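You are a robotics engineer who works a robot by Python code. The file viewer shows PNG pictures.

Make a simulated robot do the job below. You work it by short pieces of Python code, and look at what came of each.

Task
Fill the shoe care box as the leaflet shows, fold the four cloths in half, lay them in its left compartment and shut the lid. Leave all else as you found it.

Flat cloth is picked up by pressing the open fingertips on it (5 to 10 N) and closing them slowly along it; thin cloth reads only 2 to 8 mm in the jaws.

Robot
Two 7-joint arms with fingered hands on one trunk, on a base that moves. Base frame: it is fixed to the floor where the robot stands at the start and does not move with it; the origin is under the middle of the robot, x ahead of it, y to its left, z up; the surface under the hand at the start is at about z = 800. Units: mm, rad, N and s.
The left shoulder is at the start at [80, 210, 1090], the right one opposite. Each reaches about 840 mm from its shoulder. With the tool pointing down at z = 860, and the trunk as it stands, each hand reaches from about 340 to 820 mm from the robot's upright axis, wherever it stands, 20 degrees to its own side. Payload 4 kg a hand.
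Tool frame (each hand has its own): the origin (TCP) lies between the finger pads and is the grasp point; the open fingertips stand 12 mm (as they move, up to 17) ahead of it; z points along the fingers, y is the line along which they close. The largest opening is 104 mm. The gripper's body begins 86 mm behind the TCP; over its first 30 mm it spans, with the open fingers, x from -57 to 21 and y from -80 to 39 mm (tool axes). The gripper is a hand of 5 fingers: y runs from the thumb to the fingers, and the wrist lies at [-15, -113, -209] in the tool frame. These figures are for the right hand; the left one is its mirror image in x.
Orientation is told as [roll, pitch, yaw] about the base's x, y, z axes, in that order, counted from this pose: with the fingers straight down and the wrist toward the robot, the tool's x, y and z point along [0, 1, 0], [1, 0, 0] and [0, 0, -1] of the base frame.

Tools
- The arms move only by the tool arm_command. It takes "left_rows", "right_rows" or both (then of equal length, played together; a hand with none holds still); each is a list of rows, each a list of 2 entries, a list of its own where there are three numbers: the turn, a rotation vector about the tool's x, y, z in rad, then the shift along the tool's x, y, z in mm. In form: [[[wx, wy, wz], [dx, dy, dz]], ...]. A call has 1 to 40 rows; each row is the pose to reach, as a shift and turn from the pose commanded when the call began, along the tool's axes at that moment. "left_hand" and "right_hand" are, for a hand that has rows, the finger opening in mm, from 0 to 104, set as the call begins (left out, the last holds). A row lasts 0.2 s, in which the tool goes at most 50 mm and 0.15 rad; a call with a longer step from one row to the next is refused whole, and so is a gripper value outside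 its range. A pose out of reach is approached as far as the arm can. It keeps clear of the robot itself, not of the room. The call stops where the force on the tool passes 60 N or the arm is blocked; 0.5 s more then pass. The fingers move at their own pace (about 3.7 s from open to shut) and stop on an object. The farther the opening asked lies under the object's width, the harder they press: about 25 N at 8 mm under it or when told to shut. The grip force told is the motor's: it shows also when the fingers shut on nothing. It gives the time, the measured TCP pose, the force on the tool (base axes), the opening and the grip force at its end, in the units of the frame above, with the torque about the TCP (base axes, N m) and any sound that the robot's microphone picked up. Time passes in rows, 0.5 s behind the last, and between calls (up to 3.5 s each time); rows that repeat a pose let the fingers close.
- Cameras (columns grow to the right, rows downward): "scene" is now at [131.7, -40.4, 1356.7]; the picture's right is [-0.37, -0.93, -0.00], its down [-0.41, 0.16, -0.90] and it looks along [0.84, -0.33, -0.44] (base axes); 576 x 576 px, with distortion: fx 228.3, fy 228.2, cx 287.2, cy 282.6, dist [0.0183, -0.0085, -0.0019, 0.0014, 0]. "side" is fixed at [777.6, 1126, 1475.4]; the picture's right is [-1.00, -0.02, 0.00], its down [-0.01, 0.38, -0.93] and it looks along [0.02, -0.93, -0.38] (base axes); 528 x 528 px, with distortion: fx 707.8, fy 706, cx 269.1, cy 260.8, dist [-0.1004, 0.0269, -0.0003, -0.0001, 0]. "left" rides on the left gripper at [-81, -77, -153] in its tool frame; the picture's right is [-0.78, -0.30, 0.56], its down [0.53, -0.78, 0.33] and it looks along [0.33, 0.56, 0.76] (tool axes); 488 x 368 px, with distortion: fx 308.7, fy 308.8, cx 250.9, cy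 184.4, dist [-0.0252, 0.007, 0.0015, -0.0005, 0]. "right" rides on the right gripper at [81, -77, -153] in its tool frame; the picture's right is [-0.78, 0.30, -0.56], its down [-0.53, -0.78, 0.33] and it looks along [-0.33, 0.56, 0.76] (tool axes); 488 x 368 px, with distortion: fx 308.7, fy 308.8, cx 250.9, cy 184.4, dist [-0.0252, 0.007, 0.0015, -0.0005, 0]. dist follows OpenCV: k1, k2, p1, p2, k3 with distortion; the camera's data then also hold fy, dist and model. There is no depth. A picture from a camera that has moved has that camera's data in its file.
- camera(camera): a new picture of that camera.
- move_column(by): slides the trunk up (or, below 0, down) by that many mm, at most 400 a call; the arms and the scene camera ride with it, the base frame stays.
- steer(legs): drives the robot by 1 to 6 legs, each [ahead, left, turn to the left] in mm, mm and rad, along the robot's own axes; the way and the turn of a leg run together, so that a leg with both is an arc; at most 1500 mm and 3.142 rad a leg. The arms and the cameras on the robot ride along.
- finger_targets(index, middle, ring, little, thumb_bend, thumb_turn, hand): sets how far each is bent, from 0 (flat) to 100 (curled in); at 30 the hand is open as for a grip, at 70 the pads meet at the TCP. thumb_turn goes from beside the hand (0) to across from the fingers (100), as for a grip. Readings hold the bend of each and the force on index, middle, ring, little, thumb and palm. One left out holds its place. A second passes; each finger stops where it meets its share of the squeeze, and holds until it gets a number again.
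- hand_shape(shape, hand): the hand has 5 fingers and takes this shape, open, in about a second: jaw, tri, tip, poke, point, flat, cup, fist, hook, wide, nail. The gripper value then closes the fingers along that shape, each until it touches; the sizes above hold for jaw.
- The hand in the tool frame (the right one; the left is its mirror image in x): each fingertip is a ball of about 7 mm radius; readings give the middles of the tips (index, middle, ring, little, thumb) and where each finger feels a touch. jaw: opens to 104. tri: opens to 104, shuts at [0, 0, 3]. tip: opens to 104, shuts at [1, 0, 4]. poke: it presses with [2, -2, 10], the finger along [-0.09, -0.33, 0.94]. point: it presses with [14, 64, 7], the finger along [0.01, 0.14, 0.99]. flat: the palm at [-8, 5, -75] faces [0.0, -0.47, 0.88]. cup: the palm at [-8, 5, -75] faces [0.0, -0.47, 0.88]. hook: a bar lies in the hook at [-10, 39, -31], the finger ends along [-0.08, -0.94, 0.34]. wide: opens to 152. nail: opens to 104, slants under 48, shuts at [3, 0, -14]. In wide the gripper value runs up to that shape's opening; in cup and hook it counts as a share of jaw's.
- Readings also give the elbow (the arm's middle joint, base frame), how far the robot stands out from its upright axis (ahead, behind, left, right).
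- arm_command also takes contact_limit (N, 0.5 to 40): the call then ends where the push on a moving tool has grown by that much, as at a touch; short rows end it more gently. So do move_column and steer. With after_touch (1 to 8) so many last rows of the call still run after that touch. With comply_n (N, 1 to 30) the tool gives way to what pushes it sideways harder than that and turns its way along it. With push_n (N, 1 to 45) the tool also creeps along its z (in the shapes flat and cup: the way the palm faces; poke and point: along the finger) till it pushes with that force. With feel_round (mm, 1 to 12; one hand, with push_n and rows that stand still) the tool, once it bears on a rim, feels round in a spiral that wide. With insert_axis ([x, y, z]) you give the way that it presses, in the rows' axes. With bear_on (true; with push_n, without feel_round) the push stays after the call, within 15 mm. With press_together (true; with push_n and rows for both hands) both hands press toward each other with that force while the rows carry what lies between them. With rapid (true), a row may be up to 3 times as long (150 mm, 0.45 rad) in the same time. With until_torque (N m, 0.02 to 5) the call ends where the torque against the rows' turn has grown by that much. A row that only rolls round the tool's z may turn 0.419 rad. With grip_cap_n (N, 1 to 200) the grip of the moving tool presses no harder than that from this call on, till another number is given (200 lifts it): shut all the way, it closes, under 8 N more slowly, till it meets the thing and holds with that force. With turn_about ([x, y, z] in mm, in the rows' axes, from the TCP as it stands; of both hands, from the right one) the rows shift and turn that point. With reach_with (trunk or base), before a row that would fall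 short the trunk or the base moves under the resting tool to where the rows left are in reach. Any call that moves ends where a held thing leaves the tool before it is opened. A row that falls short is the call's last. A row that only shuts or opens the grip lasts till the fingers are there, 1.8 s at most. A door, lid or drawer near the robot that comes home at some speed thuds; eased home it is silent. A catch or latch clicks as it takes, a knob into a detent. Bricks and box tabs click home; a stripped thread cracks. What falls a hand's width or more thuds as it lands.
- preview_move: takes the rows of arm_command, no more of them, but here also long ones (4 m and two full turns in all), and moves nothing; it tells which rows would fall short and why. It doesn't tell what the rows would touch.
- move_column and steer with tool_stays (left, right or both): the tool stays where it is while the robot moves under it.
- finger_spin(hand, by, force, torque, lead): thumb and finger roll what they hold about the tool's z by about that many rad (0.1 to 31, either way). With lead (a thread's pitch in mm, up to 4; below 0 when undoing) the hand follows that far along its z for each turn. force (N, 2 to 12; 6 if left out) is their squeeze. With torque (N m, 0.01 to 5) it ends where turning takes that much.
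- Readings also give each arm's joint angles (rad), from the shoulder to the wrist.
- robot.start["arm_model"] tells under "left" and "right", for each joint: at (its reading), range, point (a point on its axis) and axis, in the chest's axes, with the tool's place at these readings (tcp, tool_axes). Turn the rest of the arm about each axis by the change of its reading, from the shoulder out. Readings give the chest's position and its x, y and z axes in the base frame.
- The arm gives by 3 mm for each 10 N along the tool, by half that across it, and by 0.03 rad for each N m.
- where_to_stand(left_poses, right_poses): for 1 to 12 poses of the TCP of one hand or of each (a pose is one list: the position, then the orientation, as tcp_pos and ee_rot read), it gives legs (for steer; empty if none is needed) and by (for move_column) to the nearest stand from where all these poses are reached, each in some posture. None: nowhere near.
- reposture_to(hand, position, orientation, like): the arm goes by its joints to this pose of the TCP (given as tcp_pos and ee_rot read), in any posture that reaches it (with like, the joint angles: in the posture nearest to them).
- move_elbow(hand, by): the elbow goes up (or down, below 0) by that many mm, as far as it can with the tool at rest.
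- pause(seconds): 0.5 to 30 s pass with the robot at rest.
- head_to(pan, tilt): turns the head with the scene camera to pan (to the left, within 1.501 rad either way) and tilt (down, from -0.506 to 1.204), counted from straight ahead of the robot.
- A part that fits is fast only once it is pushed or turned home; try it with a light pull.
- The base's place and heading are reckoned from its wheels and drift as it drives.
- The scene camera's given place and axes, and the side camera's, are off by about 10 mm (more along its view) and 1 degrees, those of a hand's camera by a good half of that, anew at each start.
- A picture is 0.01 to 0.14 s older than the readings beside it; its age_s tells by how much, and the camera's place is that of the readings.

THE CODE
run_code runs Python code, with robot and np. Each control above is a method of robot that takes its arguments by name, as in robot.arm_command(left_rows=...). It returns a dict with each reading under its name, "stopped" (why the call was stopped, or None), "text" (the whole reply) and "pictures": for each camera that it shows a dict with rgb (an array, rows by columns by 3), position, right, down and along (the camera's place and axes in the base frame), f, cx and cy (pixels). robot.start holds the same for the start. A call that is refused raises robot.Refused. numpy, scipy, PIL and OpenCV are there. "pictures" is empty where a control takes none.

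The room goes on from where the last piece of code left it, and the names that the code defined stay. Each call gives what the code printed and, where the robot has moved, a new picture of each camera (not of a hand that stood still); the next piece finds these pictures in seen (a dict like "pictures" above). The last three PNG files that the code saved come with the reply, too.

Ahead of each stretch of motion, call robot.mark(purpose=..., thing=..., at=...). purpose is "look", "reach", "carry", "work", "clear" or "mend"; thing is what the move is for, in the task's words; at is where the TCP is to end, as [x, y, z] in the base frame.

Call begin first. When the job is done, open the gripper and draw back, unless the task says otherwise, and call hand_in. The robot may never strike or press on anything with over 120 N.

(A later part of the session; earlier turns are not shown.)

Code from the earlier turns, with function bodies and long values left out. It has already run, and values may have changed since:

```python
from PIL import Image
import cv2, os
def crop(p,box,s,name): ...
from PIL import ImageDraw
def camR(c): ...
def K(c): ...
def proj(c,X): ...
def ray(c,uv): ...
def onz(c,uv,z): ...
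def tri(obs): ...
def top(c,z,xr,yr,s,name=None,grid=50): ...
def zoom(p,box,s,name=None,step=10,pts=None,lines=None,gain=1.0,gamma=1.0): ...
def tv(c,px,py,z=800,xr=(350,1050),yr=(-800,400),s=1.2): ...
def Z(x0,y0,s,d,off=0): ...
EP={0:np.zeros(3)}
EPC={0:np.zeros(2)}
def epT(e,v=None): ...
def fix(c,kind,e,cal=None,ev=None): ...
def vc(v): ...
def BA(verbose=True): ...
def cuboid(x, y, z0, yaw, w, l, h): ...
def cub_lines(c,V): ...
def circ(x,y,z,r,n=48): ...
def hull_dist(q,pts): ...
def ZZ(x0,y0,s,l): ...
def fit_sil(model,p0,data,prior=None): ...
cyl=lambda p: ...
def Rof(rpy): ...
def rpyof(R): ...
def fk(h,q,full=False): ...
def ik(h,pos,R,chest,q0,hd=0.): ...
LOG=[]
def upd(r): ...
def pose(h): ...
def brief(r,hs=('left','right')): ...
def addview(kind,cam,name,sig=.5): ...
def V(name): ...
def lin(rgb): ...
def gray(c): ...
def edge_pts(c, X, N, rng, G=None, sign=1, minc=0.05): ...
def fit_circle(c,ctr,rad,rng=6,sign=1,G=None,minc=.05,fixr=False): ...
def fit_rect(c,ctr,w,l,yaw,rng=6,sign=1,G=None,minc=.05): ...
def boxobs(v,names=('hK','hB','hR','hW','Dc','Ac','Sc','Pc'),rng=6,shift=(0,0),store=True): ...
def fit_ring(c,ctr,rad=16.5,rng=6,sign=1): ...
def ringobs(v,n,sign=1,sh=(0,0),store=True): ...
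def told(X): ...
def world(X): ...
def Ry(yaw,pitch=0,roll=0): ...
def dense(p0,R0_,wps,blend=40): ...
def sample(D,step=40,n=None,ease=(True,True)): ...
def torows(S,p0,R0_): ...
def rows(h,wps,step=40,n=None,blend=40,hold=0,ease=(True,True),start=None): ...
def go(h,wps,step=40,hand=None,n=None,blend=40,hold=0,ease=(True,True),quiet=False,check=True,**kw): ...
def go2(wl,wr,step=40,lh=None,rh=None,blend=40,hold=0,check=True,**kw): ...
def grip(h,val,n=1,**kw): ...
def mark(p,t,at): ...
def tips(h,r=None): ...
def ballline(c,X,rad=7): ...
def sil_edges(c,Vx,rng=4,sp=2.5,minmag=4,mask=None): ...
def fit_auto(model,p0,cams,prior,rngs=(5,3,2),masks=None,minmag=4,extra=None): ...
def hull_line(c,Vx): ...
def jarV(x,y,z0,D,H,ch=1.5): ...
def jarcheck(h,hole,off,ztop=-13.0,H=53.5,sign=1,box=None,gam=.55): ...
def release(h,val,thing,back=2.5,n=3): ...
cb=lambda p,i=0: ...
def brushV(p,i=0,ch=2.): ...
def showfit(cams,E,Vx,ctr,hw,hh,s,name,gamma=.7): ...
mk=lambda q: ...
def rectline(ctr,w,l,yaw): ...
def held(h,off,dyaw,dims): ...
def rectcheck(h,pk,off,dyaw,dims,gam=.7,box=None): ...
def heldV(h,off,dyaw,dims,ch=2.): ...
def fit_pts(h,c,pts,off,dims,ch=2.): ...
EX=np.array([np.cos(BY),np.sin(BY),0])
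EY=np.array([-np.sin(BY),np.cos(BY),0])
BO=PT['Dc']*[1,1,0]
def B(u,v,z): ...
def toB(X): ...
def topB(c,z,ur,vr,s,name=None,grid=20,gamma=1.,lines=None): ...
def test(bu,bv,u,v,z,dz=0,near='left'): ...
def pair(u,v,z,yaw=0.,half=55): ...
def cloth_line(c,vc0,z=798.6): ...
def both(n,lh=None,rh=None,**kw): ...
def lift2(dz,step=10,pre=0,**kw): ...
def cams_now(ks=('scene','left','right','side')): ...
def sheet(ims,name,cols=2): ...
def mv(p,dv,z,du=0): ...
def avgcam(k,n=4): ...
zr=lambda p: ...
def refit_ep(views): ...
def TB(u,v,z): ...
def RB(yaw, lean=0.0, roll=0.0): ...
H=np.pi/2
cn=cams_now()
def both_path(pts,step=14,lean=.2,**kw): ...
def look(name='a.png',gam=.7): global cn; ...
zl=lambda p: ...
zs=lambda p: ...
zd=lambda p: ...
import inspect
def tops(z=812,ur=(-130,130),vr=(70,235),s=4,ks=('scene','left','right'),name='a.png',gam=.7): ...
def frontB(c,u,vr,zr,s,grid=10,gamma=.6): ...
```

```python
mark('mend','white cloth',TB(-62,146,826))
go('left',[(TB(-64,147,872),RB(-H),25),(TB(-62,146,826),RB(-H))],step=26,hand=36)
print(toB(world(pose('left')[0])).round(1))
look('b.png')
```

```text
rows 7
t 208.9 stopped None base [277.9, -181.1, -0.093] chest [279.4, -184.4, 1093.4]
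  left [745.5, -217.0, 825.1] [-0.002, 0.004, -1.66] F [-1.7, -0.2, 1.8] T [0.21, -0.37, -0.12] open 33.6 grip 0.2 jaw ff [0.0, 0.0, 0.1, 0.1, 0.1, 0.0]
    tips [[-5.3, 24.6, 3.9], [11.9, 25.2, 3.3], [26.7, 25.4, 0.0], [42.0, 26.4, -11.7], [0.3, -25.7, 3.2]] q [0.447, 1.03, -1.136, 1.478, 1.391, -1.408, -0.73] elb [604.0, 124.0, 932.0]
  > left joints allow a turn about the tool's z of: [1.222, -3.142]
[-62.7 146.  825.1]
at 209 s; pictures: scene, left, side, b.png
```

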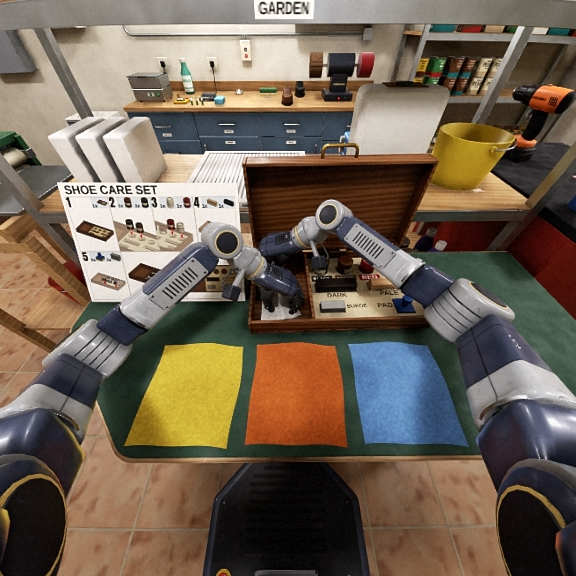

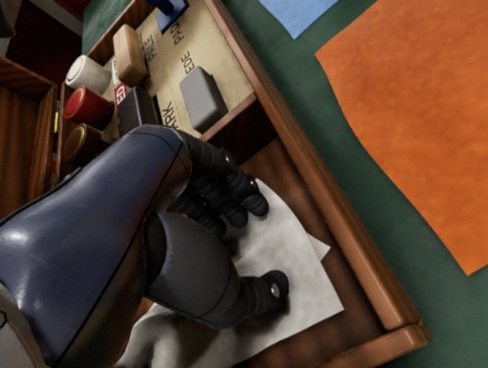

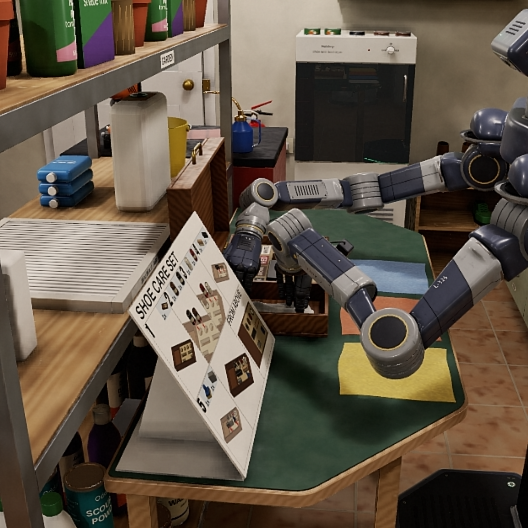

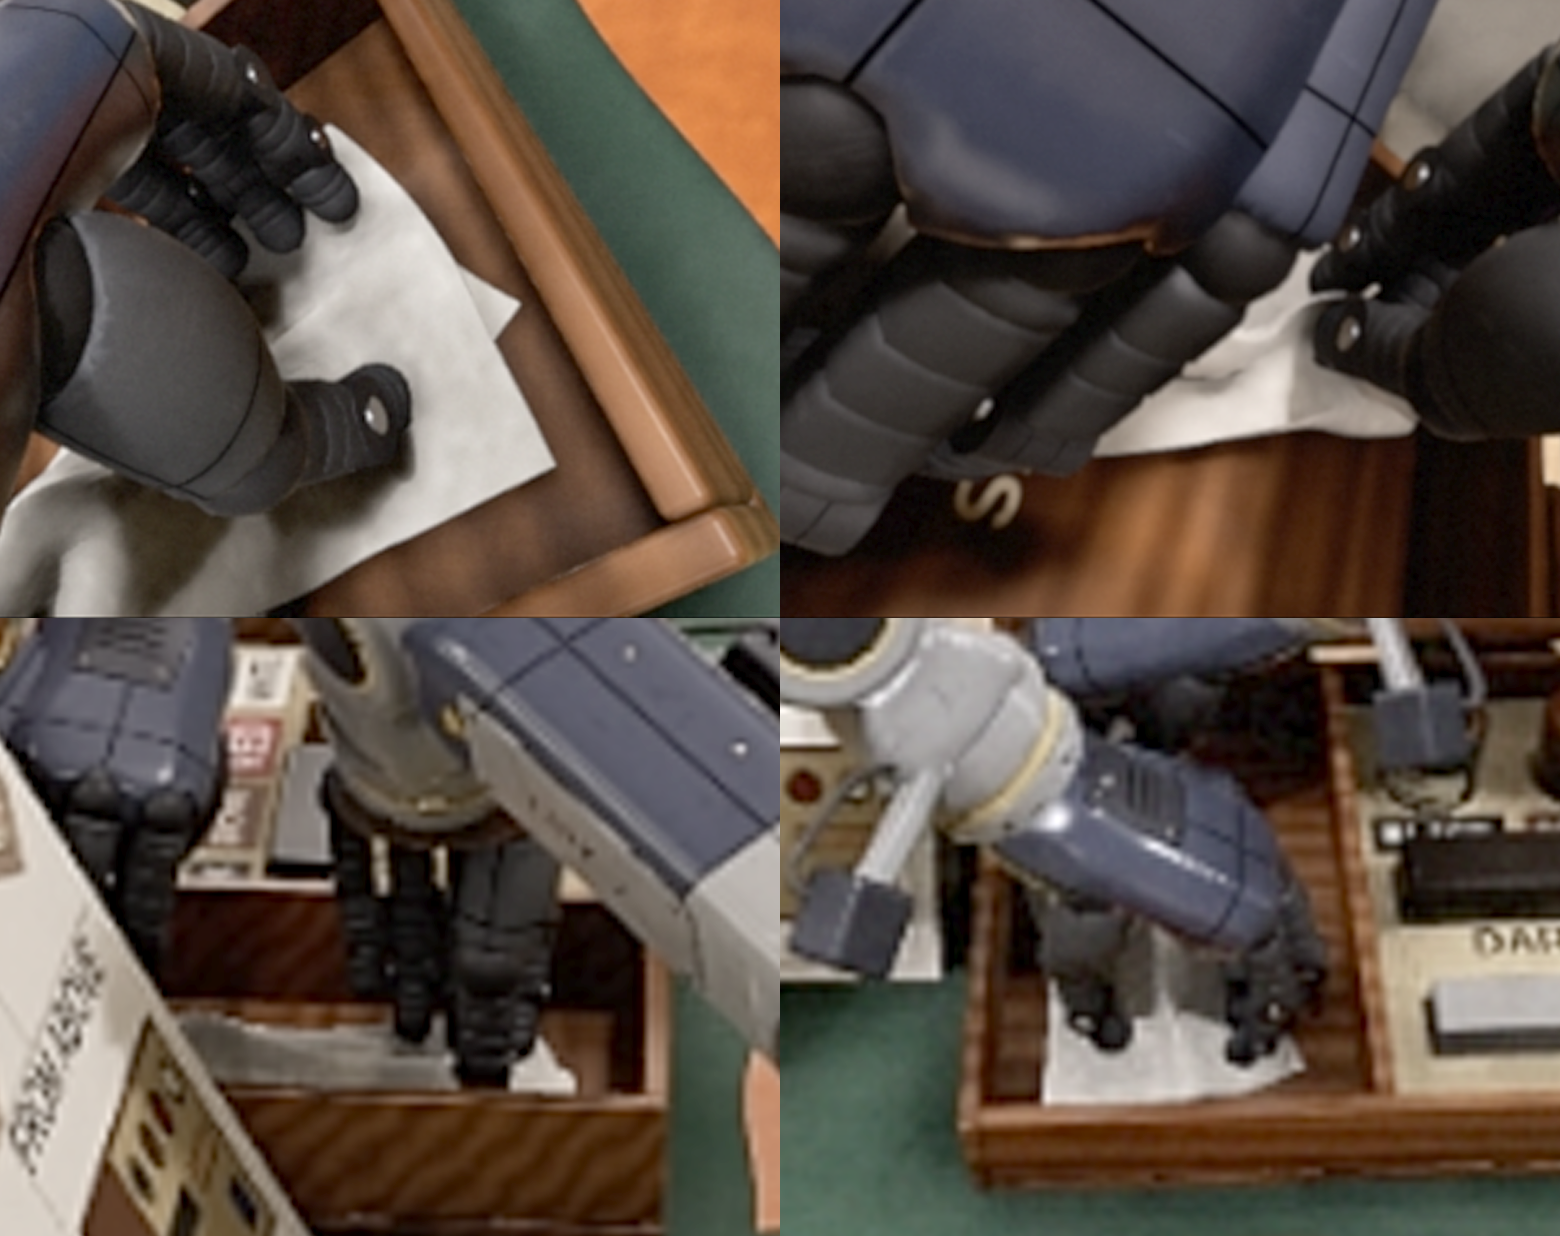

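```python
r=upd(robot.arm_command(left_rows=[[[0,0,0],[0,0,1.0]]]*3,left_hand=0,grip_cap_n=12)); brief(r,('left',))
mark('mend','white cloth',TB(-62,152,850))
go2([(TB(-62,152,850),RB(-H))],[(TB(57,165,856),RB(H,.15,-.1))],step=9)
print([toB(world(pose(h)[0])).round(1) for h in ('left','right')])
look('b.png')
```

```text
t 210.1 stopped None base [277.9, -181.1, -0.093] chest [279.4, -184.4, 1093.4]
  left [745.5, -216.9, 824.8] [-0.002, 0.004, -1.66] F [-1.4, 0.2, 1.6] T [0.1, -0.29, -0.13] open 3.6 grip 0.0 jaw ff [0.1, 0.0, 0.1, 0.1, 0.0, 0.1]
    tips [[-6.6, 6.9, 4.7], [11.3, 11.8, 3.8], [27.2, 11.6, -0.4], [42.3, 15.7, -11.5], [-0.2, -12.1, 3.3]] q [0.449, 1.03, -1.136, 1.478, 1.391, -1.408, -0.731] elb [604.0, 124.0, 932.0]
  > left joints allow a turn about the tool's z of: [1.222, -3.142]
rows 7
t 212.7 stopped None base [277.9, -181.1, -0.093] chest [279.5, -184.4, 1093.4]
  left [746.6, -210.9, 849.8] [-0.002, -0.005, -1.66] F [-1.2, -0.8, -1.1] T [0.01, -0.29, -0.15] open 0.0 grip 11.9 jaw ff [0.1, 0.1, 0.0, 0.0, 0.0, 0.1]
    tips [[-5.8, 1.8, 3.9], [11.6, 2.9, 3.8], [27.9, 0.0, 0.5], [42.0, 1.9, -12.6], [2.3, -8.7, 3.9]] q [0.454, 1.068, -1.094, 1.496, 1.428, -1.452, -0.71] elb [609.0, 127.0, 941.0]
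  right [866.8, -208.2, 855.8] [-0.147, -0.103, 1.489] F [-0.7, -1.3, 1.8] T [0.12, 0.03, -0.04] open 0.0 grip 11.7 jaw ff [0.0, 0.0, 0.0, 0.0, 0.0, 0.0]
    tips [[6.0, 3.6, 4.0], [-10.1, 2.6, 3.7], [-28.4, -1.1, 1.2], [-43.5, 0.7, -12.8], [-1.2, -7.6, 3.5]] q [0.276, 1.306, -1.244, 1.018, 1.703, -1.136, -1.033] elb [600.0, -520.0, 1009.0]
  > left joints allow a turn about the tool's z of: [1.396, -1.92]
  > right joints allow a turn about the tool's z of: [1.571, -0.873]
[array([-62.1, 152.2, 849.8]), array([ 57.5, 165. , 855.8])]
at 213 s; pictures: scene, right, left, side, b.png
```

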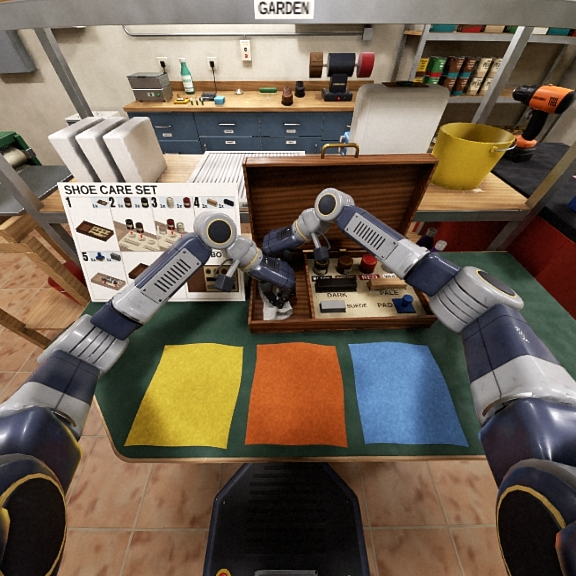

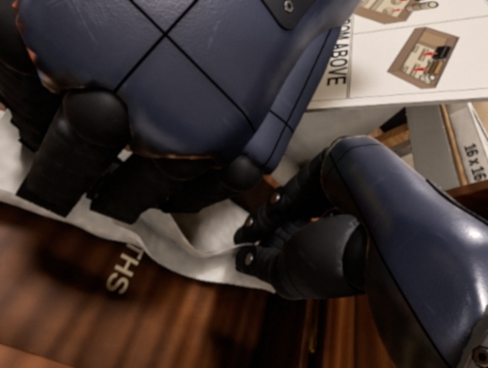

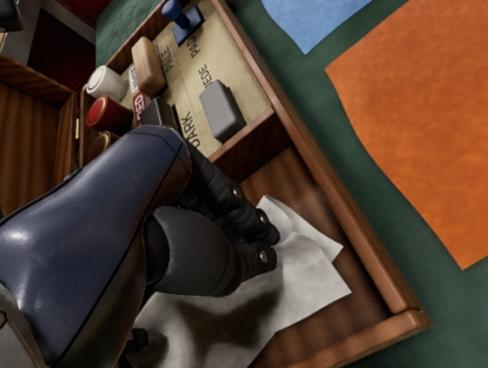

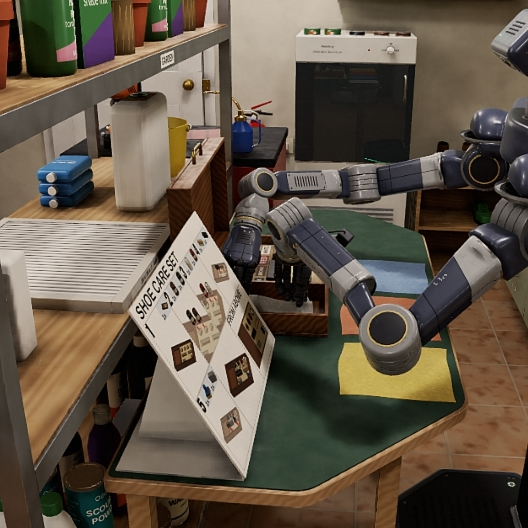

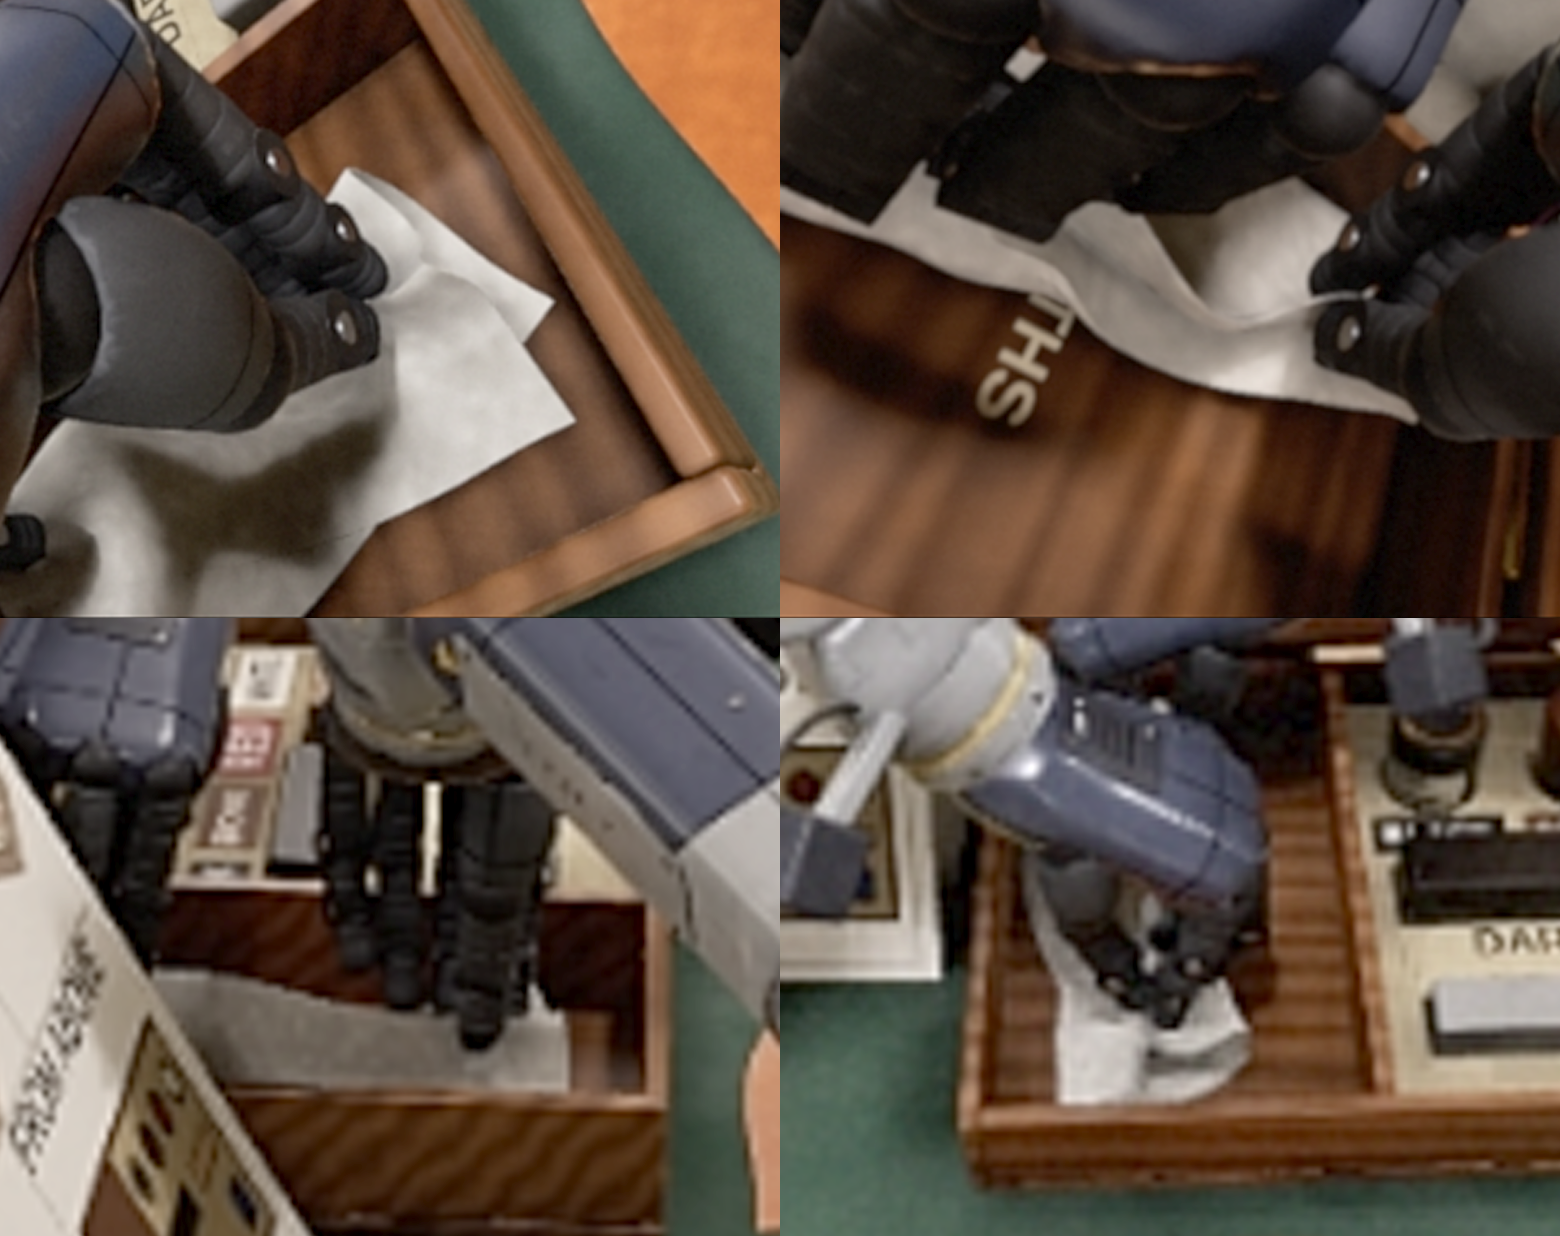

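```python
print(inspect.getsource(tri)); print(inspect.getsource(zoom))
sheet([zoom(cn['left'],(220,170,370,340),5,step=10,gamma=.8),zoom(cn['scene'],(250,280,305,330),15,step=5,gamma=.8),zoom(cn['side'],(240,280,330,325),9,step=5,gamma=.7),zoom(cn['right'],(0,140,290,330),2.8,step=20,gamma=.7)],'a.png')
```

```text
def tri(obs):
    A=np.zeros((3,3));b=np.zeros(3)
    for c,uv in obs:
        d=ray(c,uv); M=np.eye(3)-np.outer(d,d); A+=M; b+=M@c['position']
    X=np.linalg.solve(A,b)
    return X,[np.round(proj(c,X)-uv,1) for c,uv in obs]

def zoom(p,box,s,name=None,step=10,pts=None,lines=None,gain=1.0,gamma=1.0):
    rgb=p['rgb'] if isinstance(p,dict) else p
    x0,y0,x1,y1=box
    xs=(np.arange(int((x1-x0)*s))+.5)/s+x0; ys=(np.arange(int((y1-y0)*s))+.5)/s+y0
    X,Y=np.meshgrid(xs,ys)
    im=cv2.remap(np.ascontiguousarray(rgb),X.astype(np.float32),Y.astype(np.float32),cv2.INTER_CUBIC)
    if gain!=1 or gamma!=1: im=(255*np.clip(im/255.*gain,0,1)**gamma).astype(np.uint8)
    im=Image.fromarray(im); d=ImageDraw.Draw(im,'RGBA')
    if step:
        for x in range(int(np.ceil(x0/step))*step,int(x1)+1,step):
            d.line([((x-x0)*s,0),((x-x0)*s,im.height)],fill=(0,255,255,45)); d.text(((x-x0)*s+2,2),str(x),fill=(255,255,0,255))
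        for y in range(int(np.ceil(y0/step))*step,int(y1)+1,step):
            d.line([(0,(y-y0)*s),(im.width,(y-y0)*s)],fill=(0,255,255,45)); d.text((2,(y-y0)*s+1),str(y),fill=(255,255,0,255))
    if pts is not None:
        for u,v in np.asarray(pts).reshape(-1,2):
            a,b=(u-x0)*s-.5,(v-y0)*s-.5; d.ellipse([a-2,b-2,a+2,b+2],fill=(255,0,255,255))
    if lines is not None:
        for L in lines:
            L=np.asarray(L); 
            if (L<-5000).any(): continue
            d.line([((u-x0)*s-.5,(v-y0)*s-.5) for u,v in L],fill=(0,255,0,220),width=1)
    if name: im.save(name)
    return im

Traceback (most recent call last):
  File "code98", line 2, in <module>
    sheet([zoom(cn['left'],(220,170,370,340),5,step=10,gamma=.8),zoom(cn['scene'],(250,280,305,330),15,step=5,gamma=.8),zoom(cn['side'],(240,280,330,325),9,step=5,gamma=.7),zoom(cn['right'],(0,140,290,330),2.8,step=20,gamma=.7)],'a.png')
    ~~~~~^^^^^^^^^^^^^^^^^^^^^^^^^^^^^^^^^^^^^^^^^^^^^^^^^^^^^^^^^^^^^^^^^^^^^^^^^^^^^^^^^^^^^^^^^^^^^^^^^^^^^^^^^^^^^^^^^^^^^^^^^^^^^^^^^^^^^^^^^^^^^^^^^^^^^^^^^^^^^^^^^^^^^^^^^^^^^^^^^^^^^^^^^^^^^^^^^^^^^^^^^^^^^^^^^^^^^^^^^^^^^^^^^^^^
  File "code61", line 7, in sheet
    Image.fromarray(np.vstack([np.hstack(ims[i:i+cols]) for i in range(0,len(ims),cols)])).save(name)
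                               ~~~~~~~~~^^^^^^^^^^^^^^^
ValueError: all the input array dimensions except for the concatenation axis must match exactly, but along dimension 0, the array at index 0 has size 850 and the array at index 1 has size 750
at 213 s; pictures: none, as the robot has not moved
```

```python
def sheet2(ims,name,cols=2):
    W=max(i.width for i in ims); Hh=max(i.height for i in ims); n=len(ims)
    im=Image.new('RGB',(W*cols,Hh*((n+cols-1)//cols)))
    for k,x in enumerate(ims): im.paste(x,((k%cols)*W,(k//cols)*Hh))
    im.save(name)
sheet2([zoom(cn['left'],(220,180,370,330),5,step=10,gamma=.8),zoom(cn['scene'],(250,280,305,330),15,step=5,gamma=.8),zoom(cn['side'],(240,280,330,325),9,step=5,gamma=.7),zoom(cn['right'],(0,140,290,330),2.8,step=20,gamma=.7)],'a.png')
```

```text
at 213 s; pictures: a.png
```

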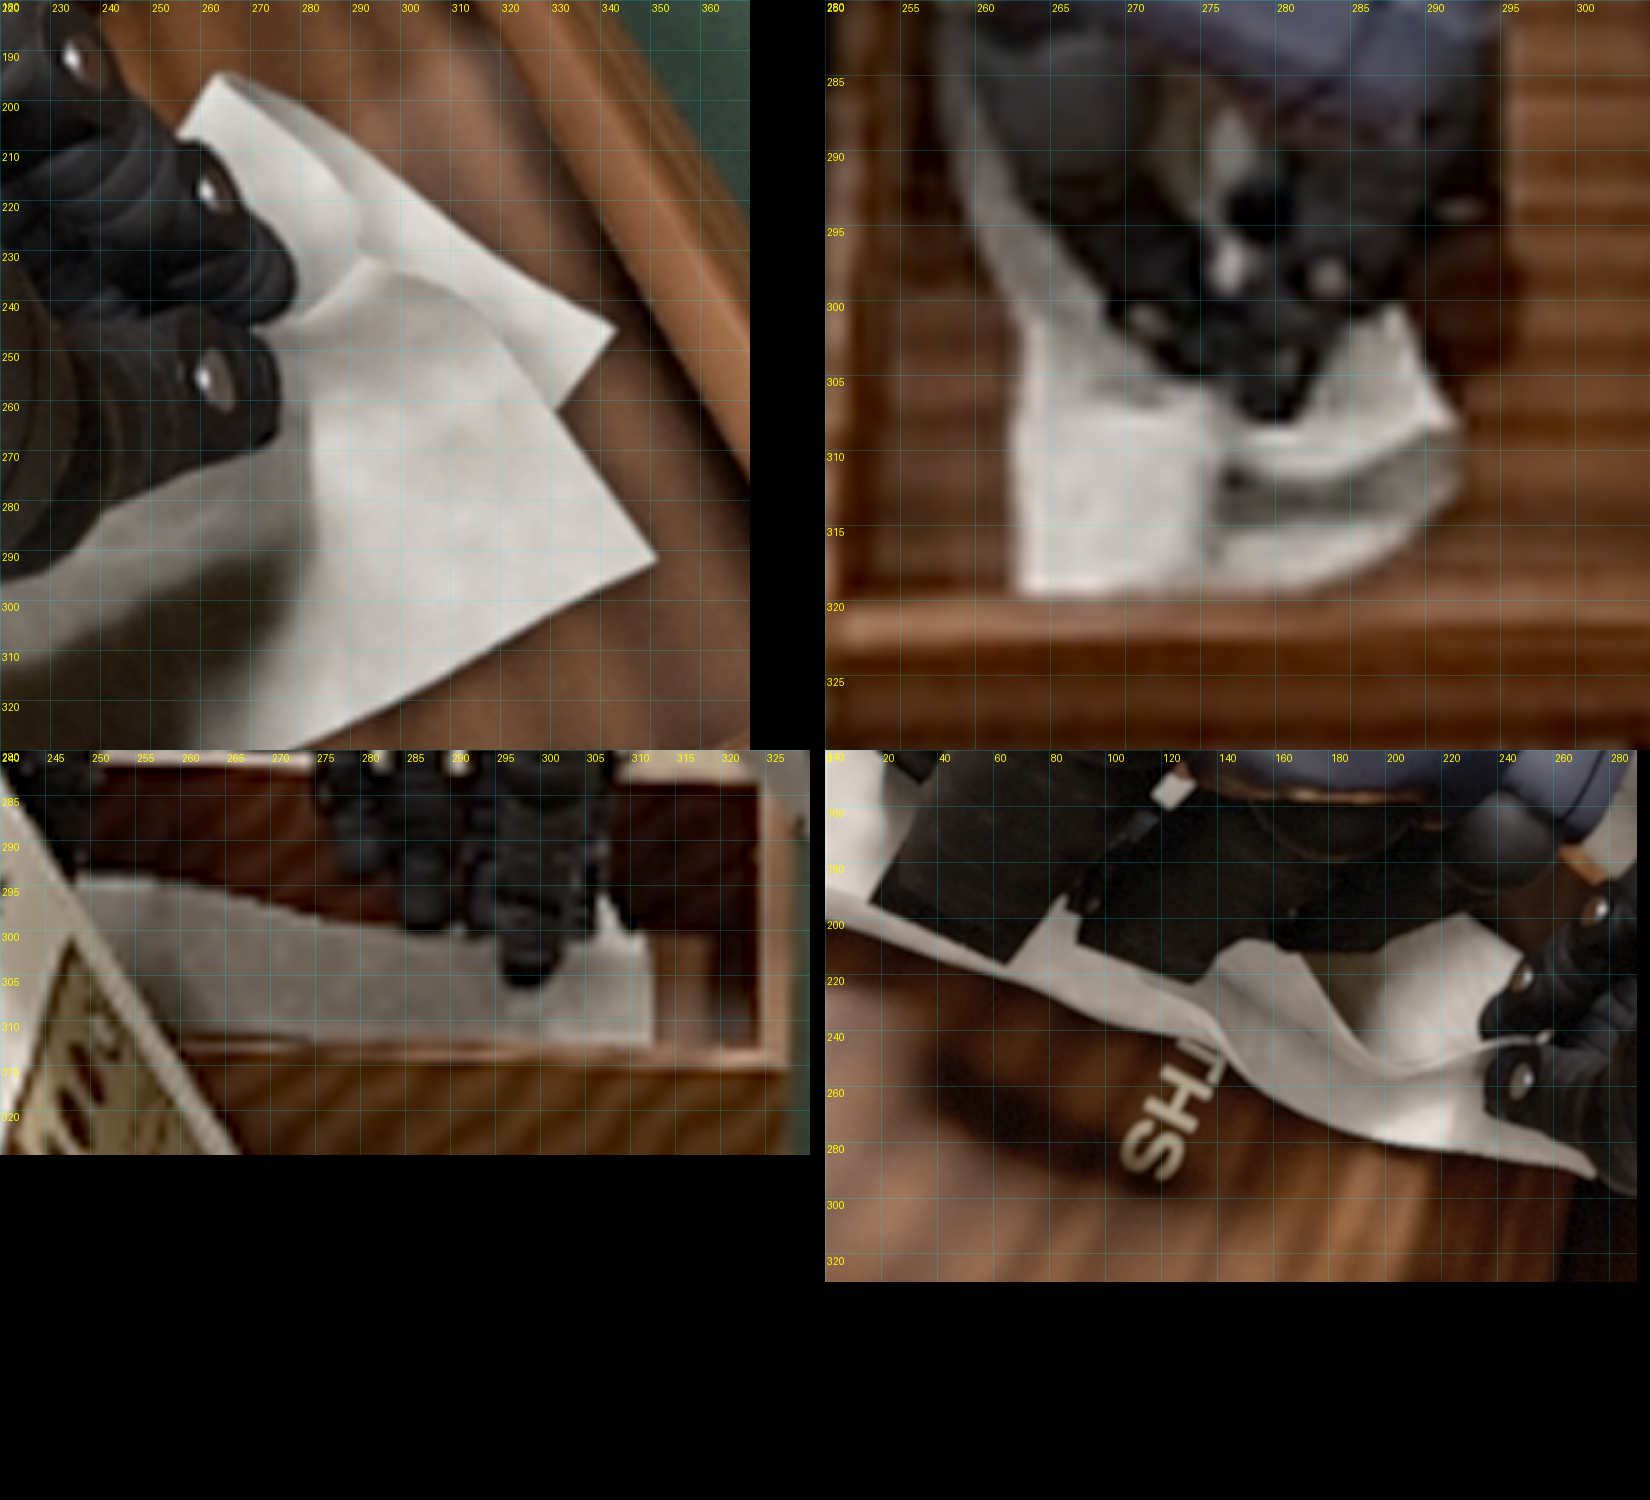

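```python
X,e=tri([(cn['left'],np.array([293.,231.5])),(cn['scene'],np.array([276.,309.8])),(cn['side'],np.array([311.3,300.5]))]); print(toB(X).round(1),e)
X,e=tri([(cn['left'],np.array([263.5,195])),(cn['scene'],np.array([291.8,308.5]))]); print(toB(X).round(1),e)
```

```text
[-84.4 157.8 848. ] [array([-3.4,  3. ]), array([0.2, 0.6]), array([ 0.6, -0.1])]
[-74.5 119.7 840.3] [array([-1., -0.]), array([-0.1,  0.3])]
at 213 s; pictures: none, as the robot has not moved
```

```python
mark('mend','white cloth',TB(-70,150,1000))
go2([(TB(-64,152,930),RB(-H),30),(TB(-76,148,1005),RB(-H))],[(TB(55,154,930),RB(H,.18),30),(TB(43,148,1005),RB(H,.2))],step=24)
cn=cams_now()
sheet2([zoom(cn['left'],(130,130,430,368),2.6,step=0,gamma=.7),zoom(cn['right'],(30,130,330,368),2.6,step=0,gamma=.7),zoom(cn['side'],(205,170,365,335),4.5,step=0,gamma=.7),zoom(cn['scene'],(220,200,340,340),5.5,step=0,gamma=.7)],'a.png')
```

```text
rows 9
t 214.8 stopped None base [277.9, -181.1, -0.093] chest [279.4, -184.3, 1095.1]
  left [732.3, -214.3, 1005.2] [-0.003, 0.002, -1.651] F [-0.1, -0.6, -0.9] T [0.1, -0.09, -0.27] open 0.0 grip 12.5 jaw ff [0.1, 0.0, 0.0, 0.0, 0.0, 0.0]
    tips [[-5.8, 1.8, 3.9], [11.6, 2.9, 3.8], [27.9, 0.0, 0.5], [42.0, 1.9, -12.6], [2.3, -8.7, 3.9]] q [0.365, 1.405, -0.901, 1.482, 1.639, -1.648, -0.469] elb [652.0, 113.0, 1033.0]
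  right [851.0, -222.9, 1005.2] [-0.197, 0.002, 1.482] F [-0.4, -0.4, 1.5] T [0.0, 0.02, 0.02] open 0.0 grip 11.5 jaw ff [0.0, 0.0, 0.0, 0.1, 0.1, 0.0]
    tips [[6.0, 3.6, 4.0], [-10.1, 2.6, 3.7], [-28.4, -1.1, 1.2], [-43.5, 0.7, -12.8], [-1.2, -7.6, 3.5]] q [0.286, 1.625, -1.18, 1.086, 1.758, -1.353, -0.827] elb [610.0, -527.0, 1104.0]
  > left joints allow a turn about the tool's z of: [1.396, -2.269]
  > right joints allow a turn about the tool's z of: [1.571, -0.873]
at 216 s; pictures: scene, right, left, side, a.png
```

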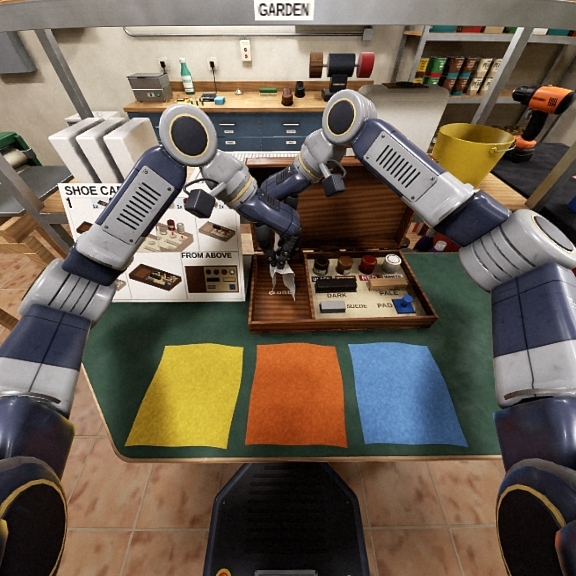

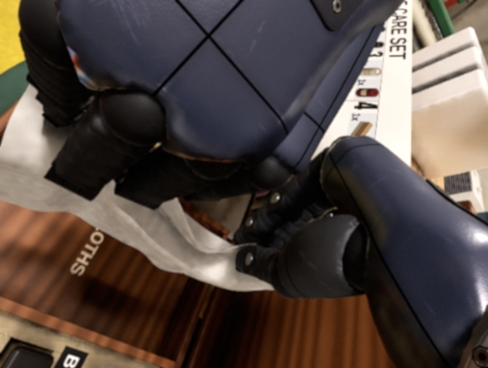

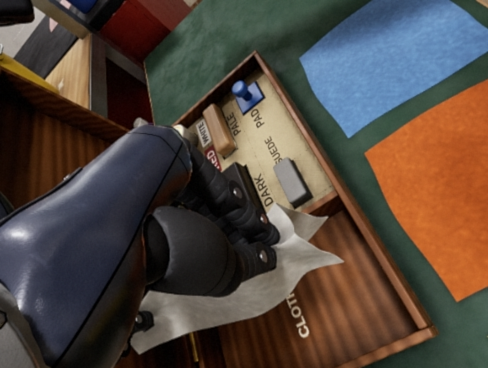

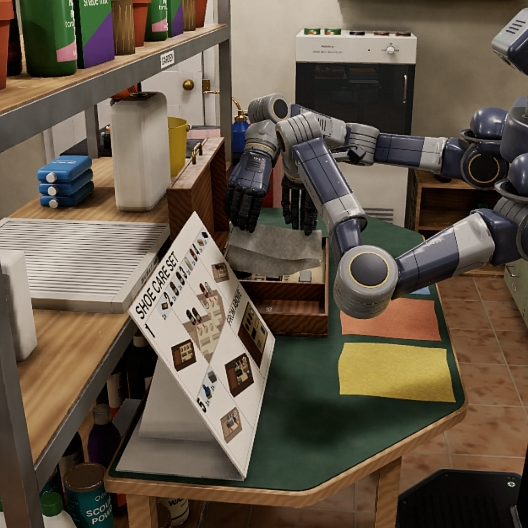

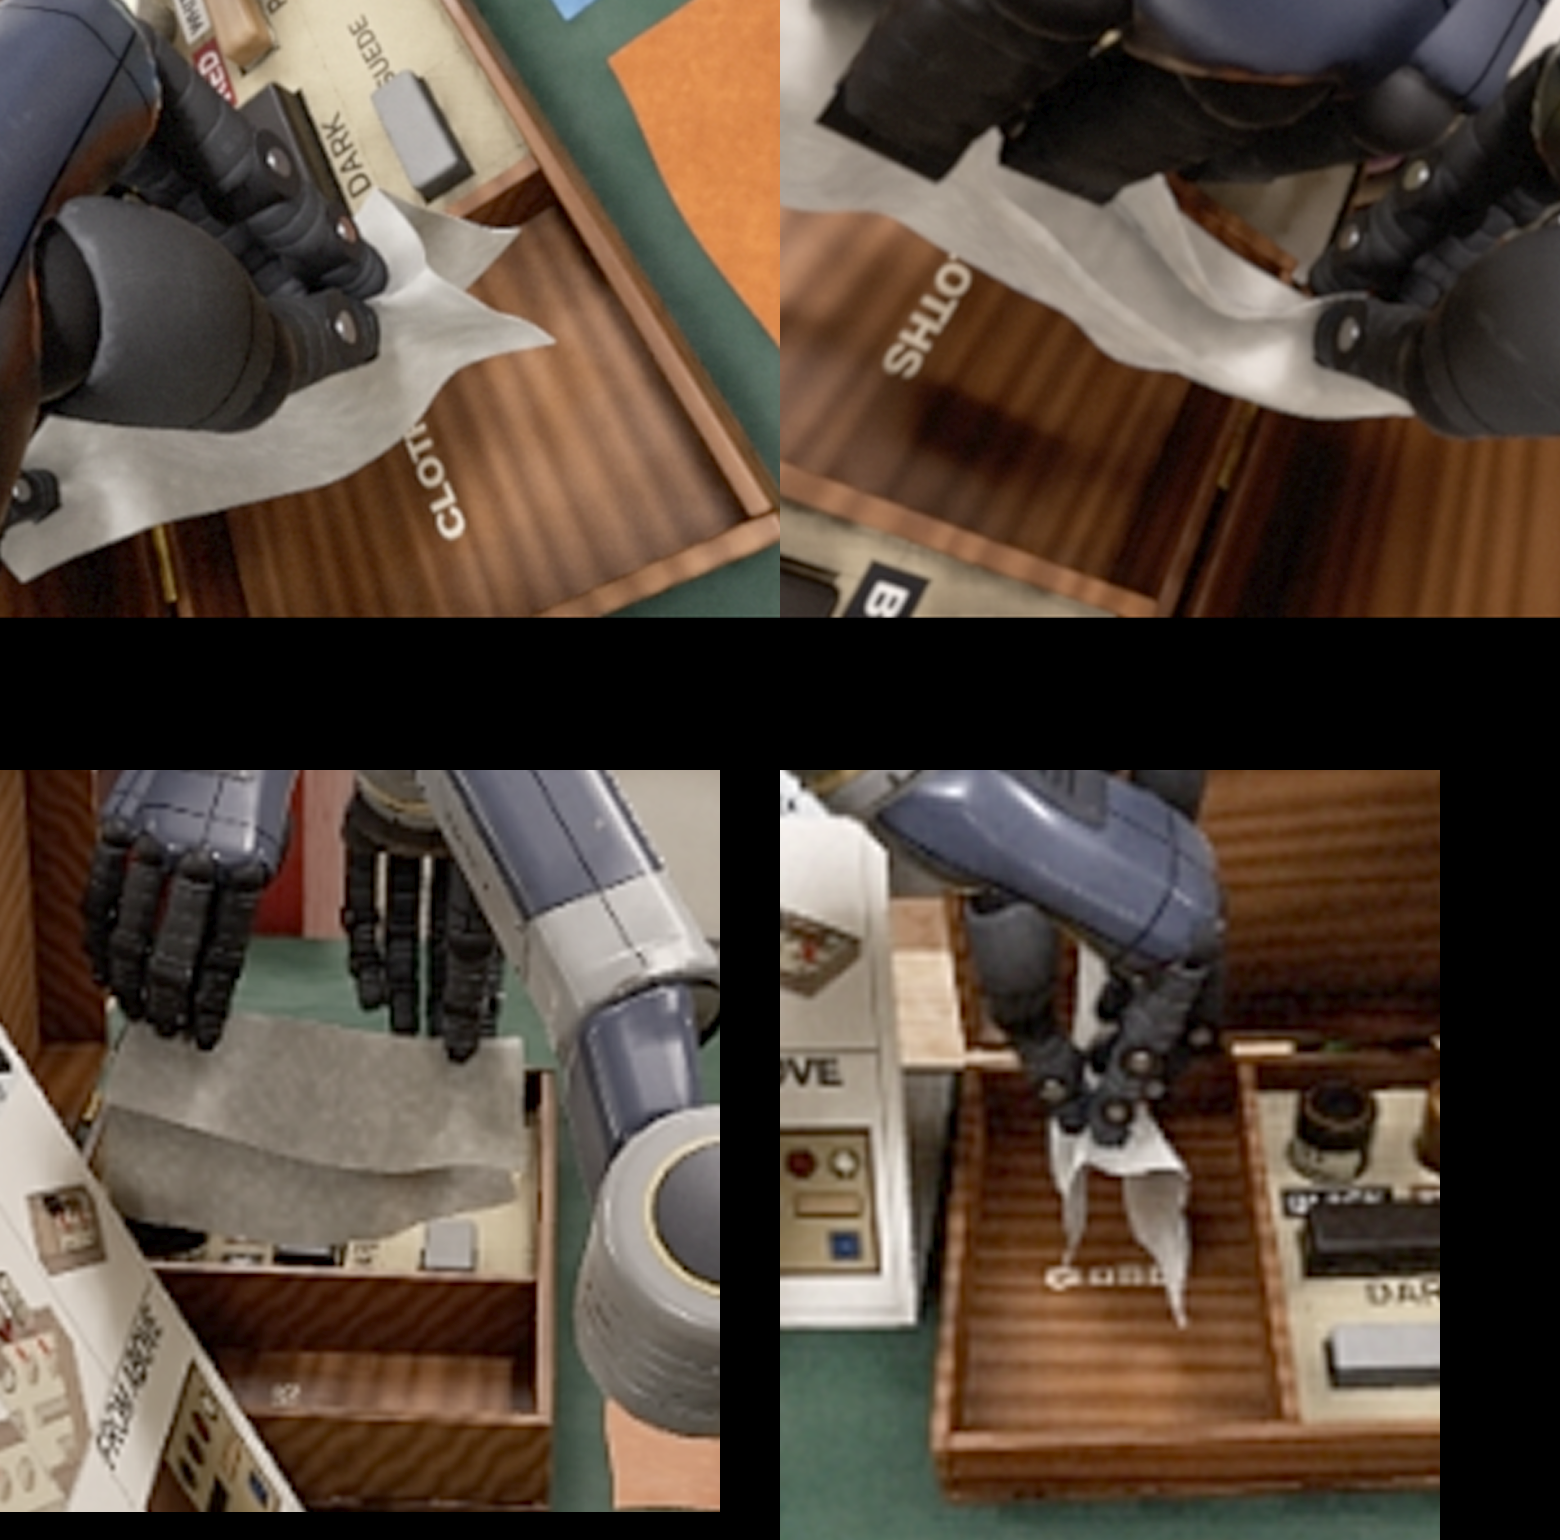

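```python
for nm,l,s in (('long corner',(330,218.5),(293.3,301.5)),('short corner',(343.5,261.5),(271.5,291.3)),('shoulder',(276,202.5),(293.5,273.3)),('ridge end',(294,233),(275.5,268.5))):
    X,e=tri([(cn['left'],np.array(l,float)),(cn['scene'],np.array(s,float))]); print(nm,toB(X).round(1),e, proj(cn['side'],X).round(1))
def sideB(c,v,ur,zr,s,grid=20,gamma=.6):
    zs=np.arange(zr[1],zr[0],-1/s); us=np.arange(ur[1],ur[0],-1/s); Z,U=np.meshgrid(zs,us,indexing='ij')
    uv=proj(c,BO+U[...,None]*EX+v*EY+Z[...,None]*np.array([0,0,1.])).astype(np.float32)
    im=cv2.remap(np.ascontiguousarray(c['rgb']),uv[...,0],uv[...,1],cv2.INTER_CUBIC)
    im=Image.fromarray((255*(im/255.)**gamma).astype(np.uint8)); d=ImageDraw.Draw(im,'RGBA')
    for x in range(int(np.ceil(zr[0]/grid))*grid,int(zr[1])+1,grid):
        q=(zr[1]-x)*s; d.line([(0,q),(im.width,q)],fill=(0,255,255,55)); d.text((2,q),str(x),fill=(255,255,0,255))
    for y in range(int(np.ceil(ur[0]/grid))*grid,int(ur[1])+1,grid):
        q=(ur[1]-y)*s; d.line([(q,0),(q,im.height)],fill=(0,255,255,55)); d.text((q+2,2),str(y),fill=(255,255,0,255))
    return im
sheet2([sideB(cn['side'],150,(-130,130),(840,1040),3.6),sideB(cn['right'],140,(-130,130),(840,1040),3.6),sideB(cn['left'],160,(-130,130),(840,1040),3.6),frontB(cn['scene'],-95,(80,220),(840,1040),3.6,grid=20)],'a.png')
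```

```text
long corner [-103.3  117.9  910.5] [array([-0., -0.]), array([-0.,  0.])] [322.9 265.3]
short corner [-105.8  164.3  948.1] [array([-1.4, -0.9]), array([-0.4,  0.3])] [323.7 256.8]
shoulder [-90.9 119.2 985.6] [array([-1.1, -0.4]), array([-0.2,  0.3])] [317.8 231.2]
ridge end [-102.   154.4 1009.2] [array([-3.2, -1.6]), array([-0.7,  0.8])] [322.9 226.1]
at 216 s; pictures: a.png
```

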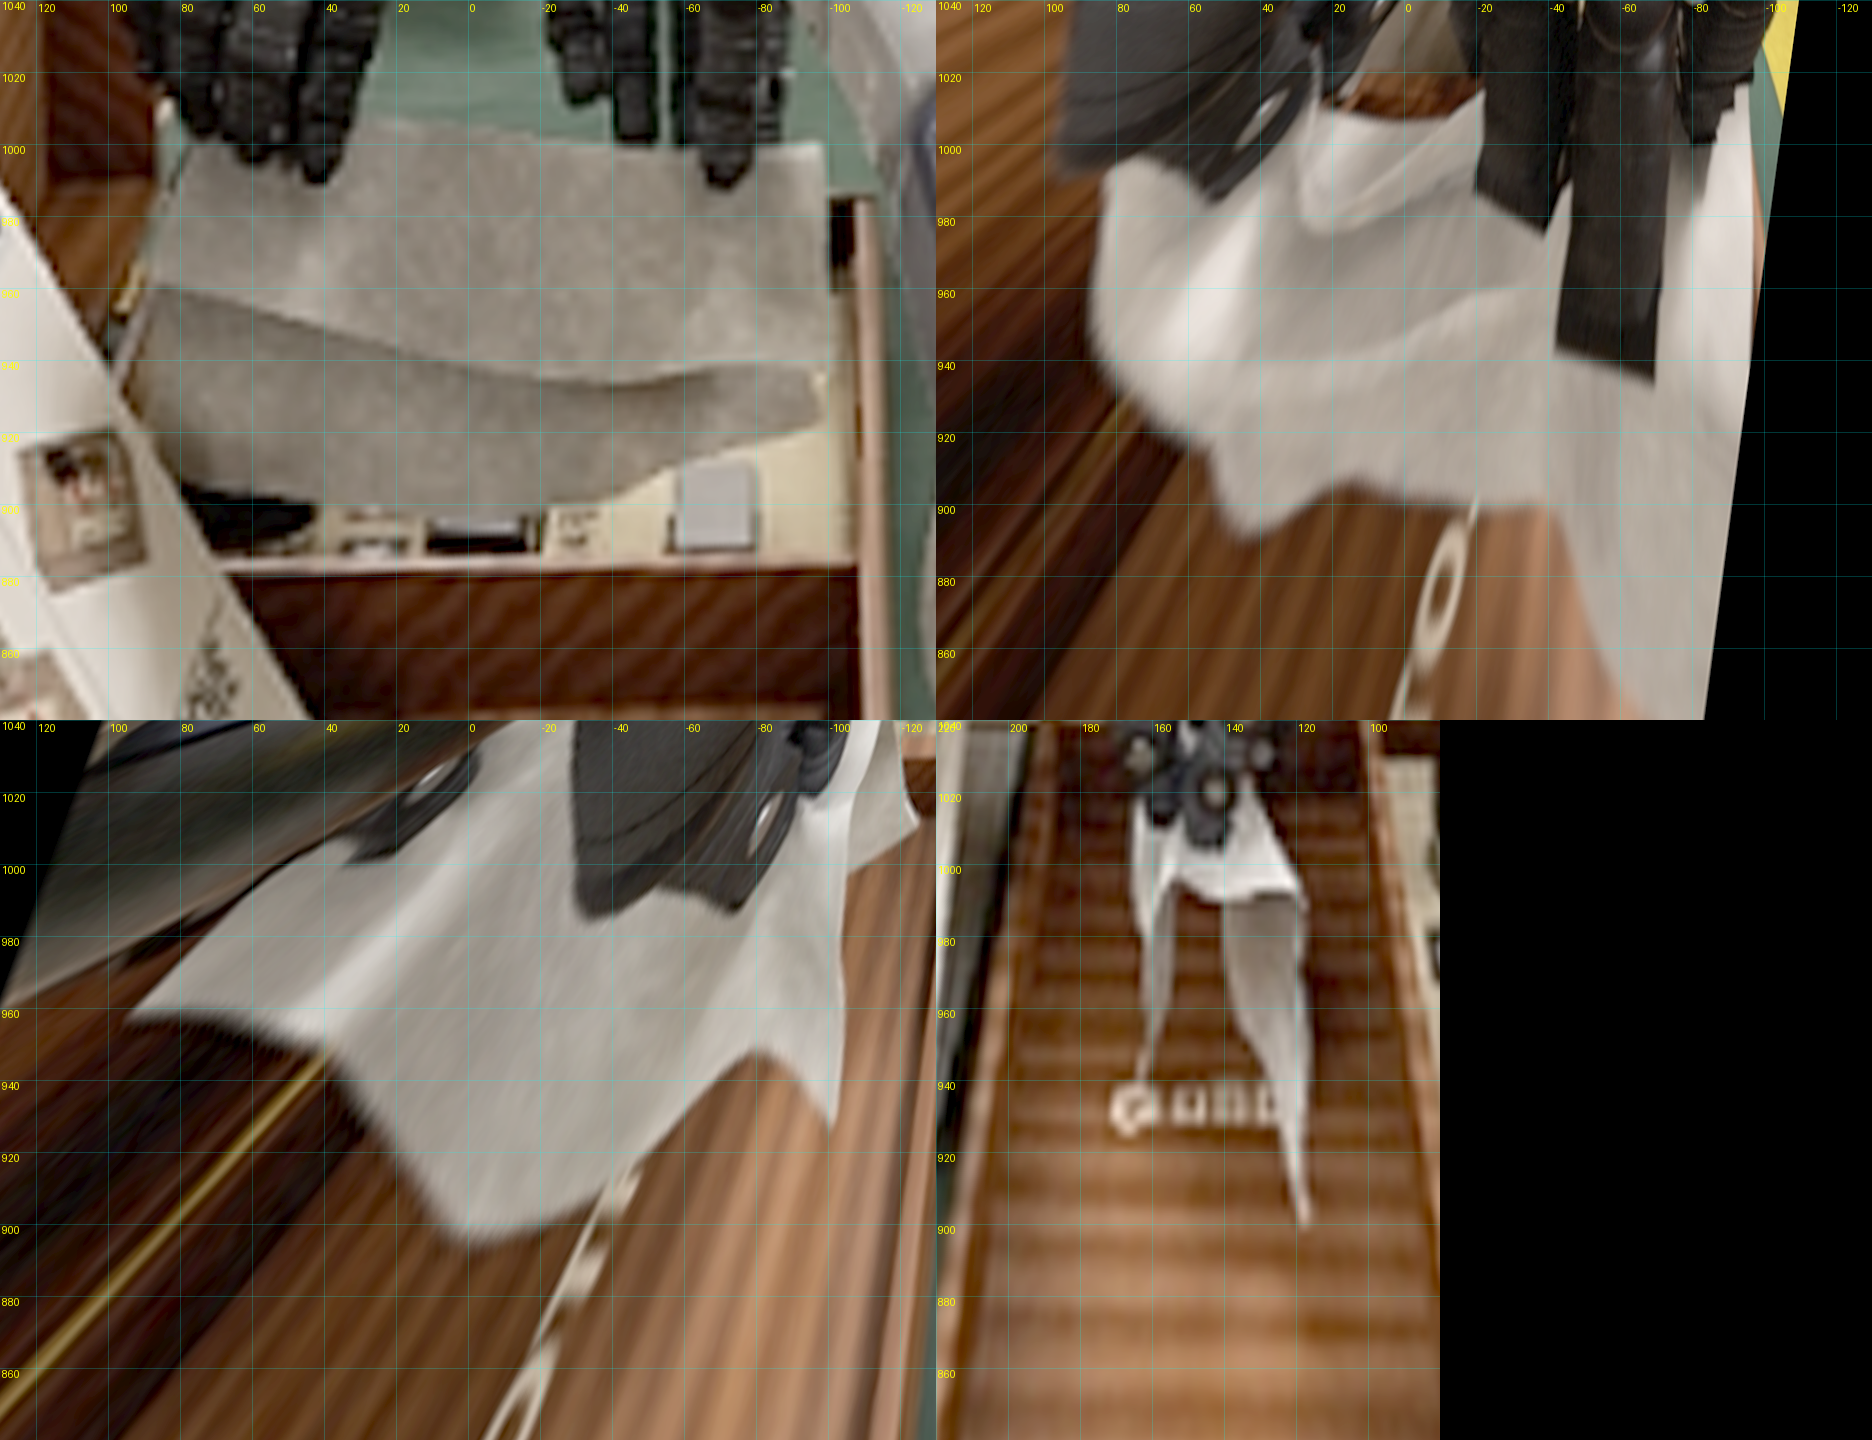

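```python
last=None
for L in LOG:
    b=L['robot x, y, heading']
    if last is None or np.linalg.norm(np.array(b[:2])-last[:2])>5: print(L['clock'],b,toB(np.array([b[0],b[1],0])).round(0)); last=np.array(b)
print(EP, EPC if 'EPC' in globals() else None)
```

```text
5.5 [239.2, -419.8, -0.075] [-550. -100.    0.]
164.6 [279.4, -189.4, -0.088] [-529.  133.    0.]
170.7 [277.9, -181.1, -0.093] [-532.  141.    0.]
{0: array([0., 0., 0.]), 1: array([-0.1,  1.7, -0. ]), 2: array([0.1, 1.6, 0. ])} {0: array([0., 0.]), 1: array([ 239.2, -419.8]), 2: array([ 279.4, -189.4])}
at 216 s; pictures: none, as the robot has not moved
```

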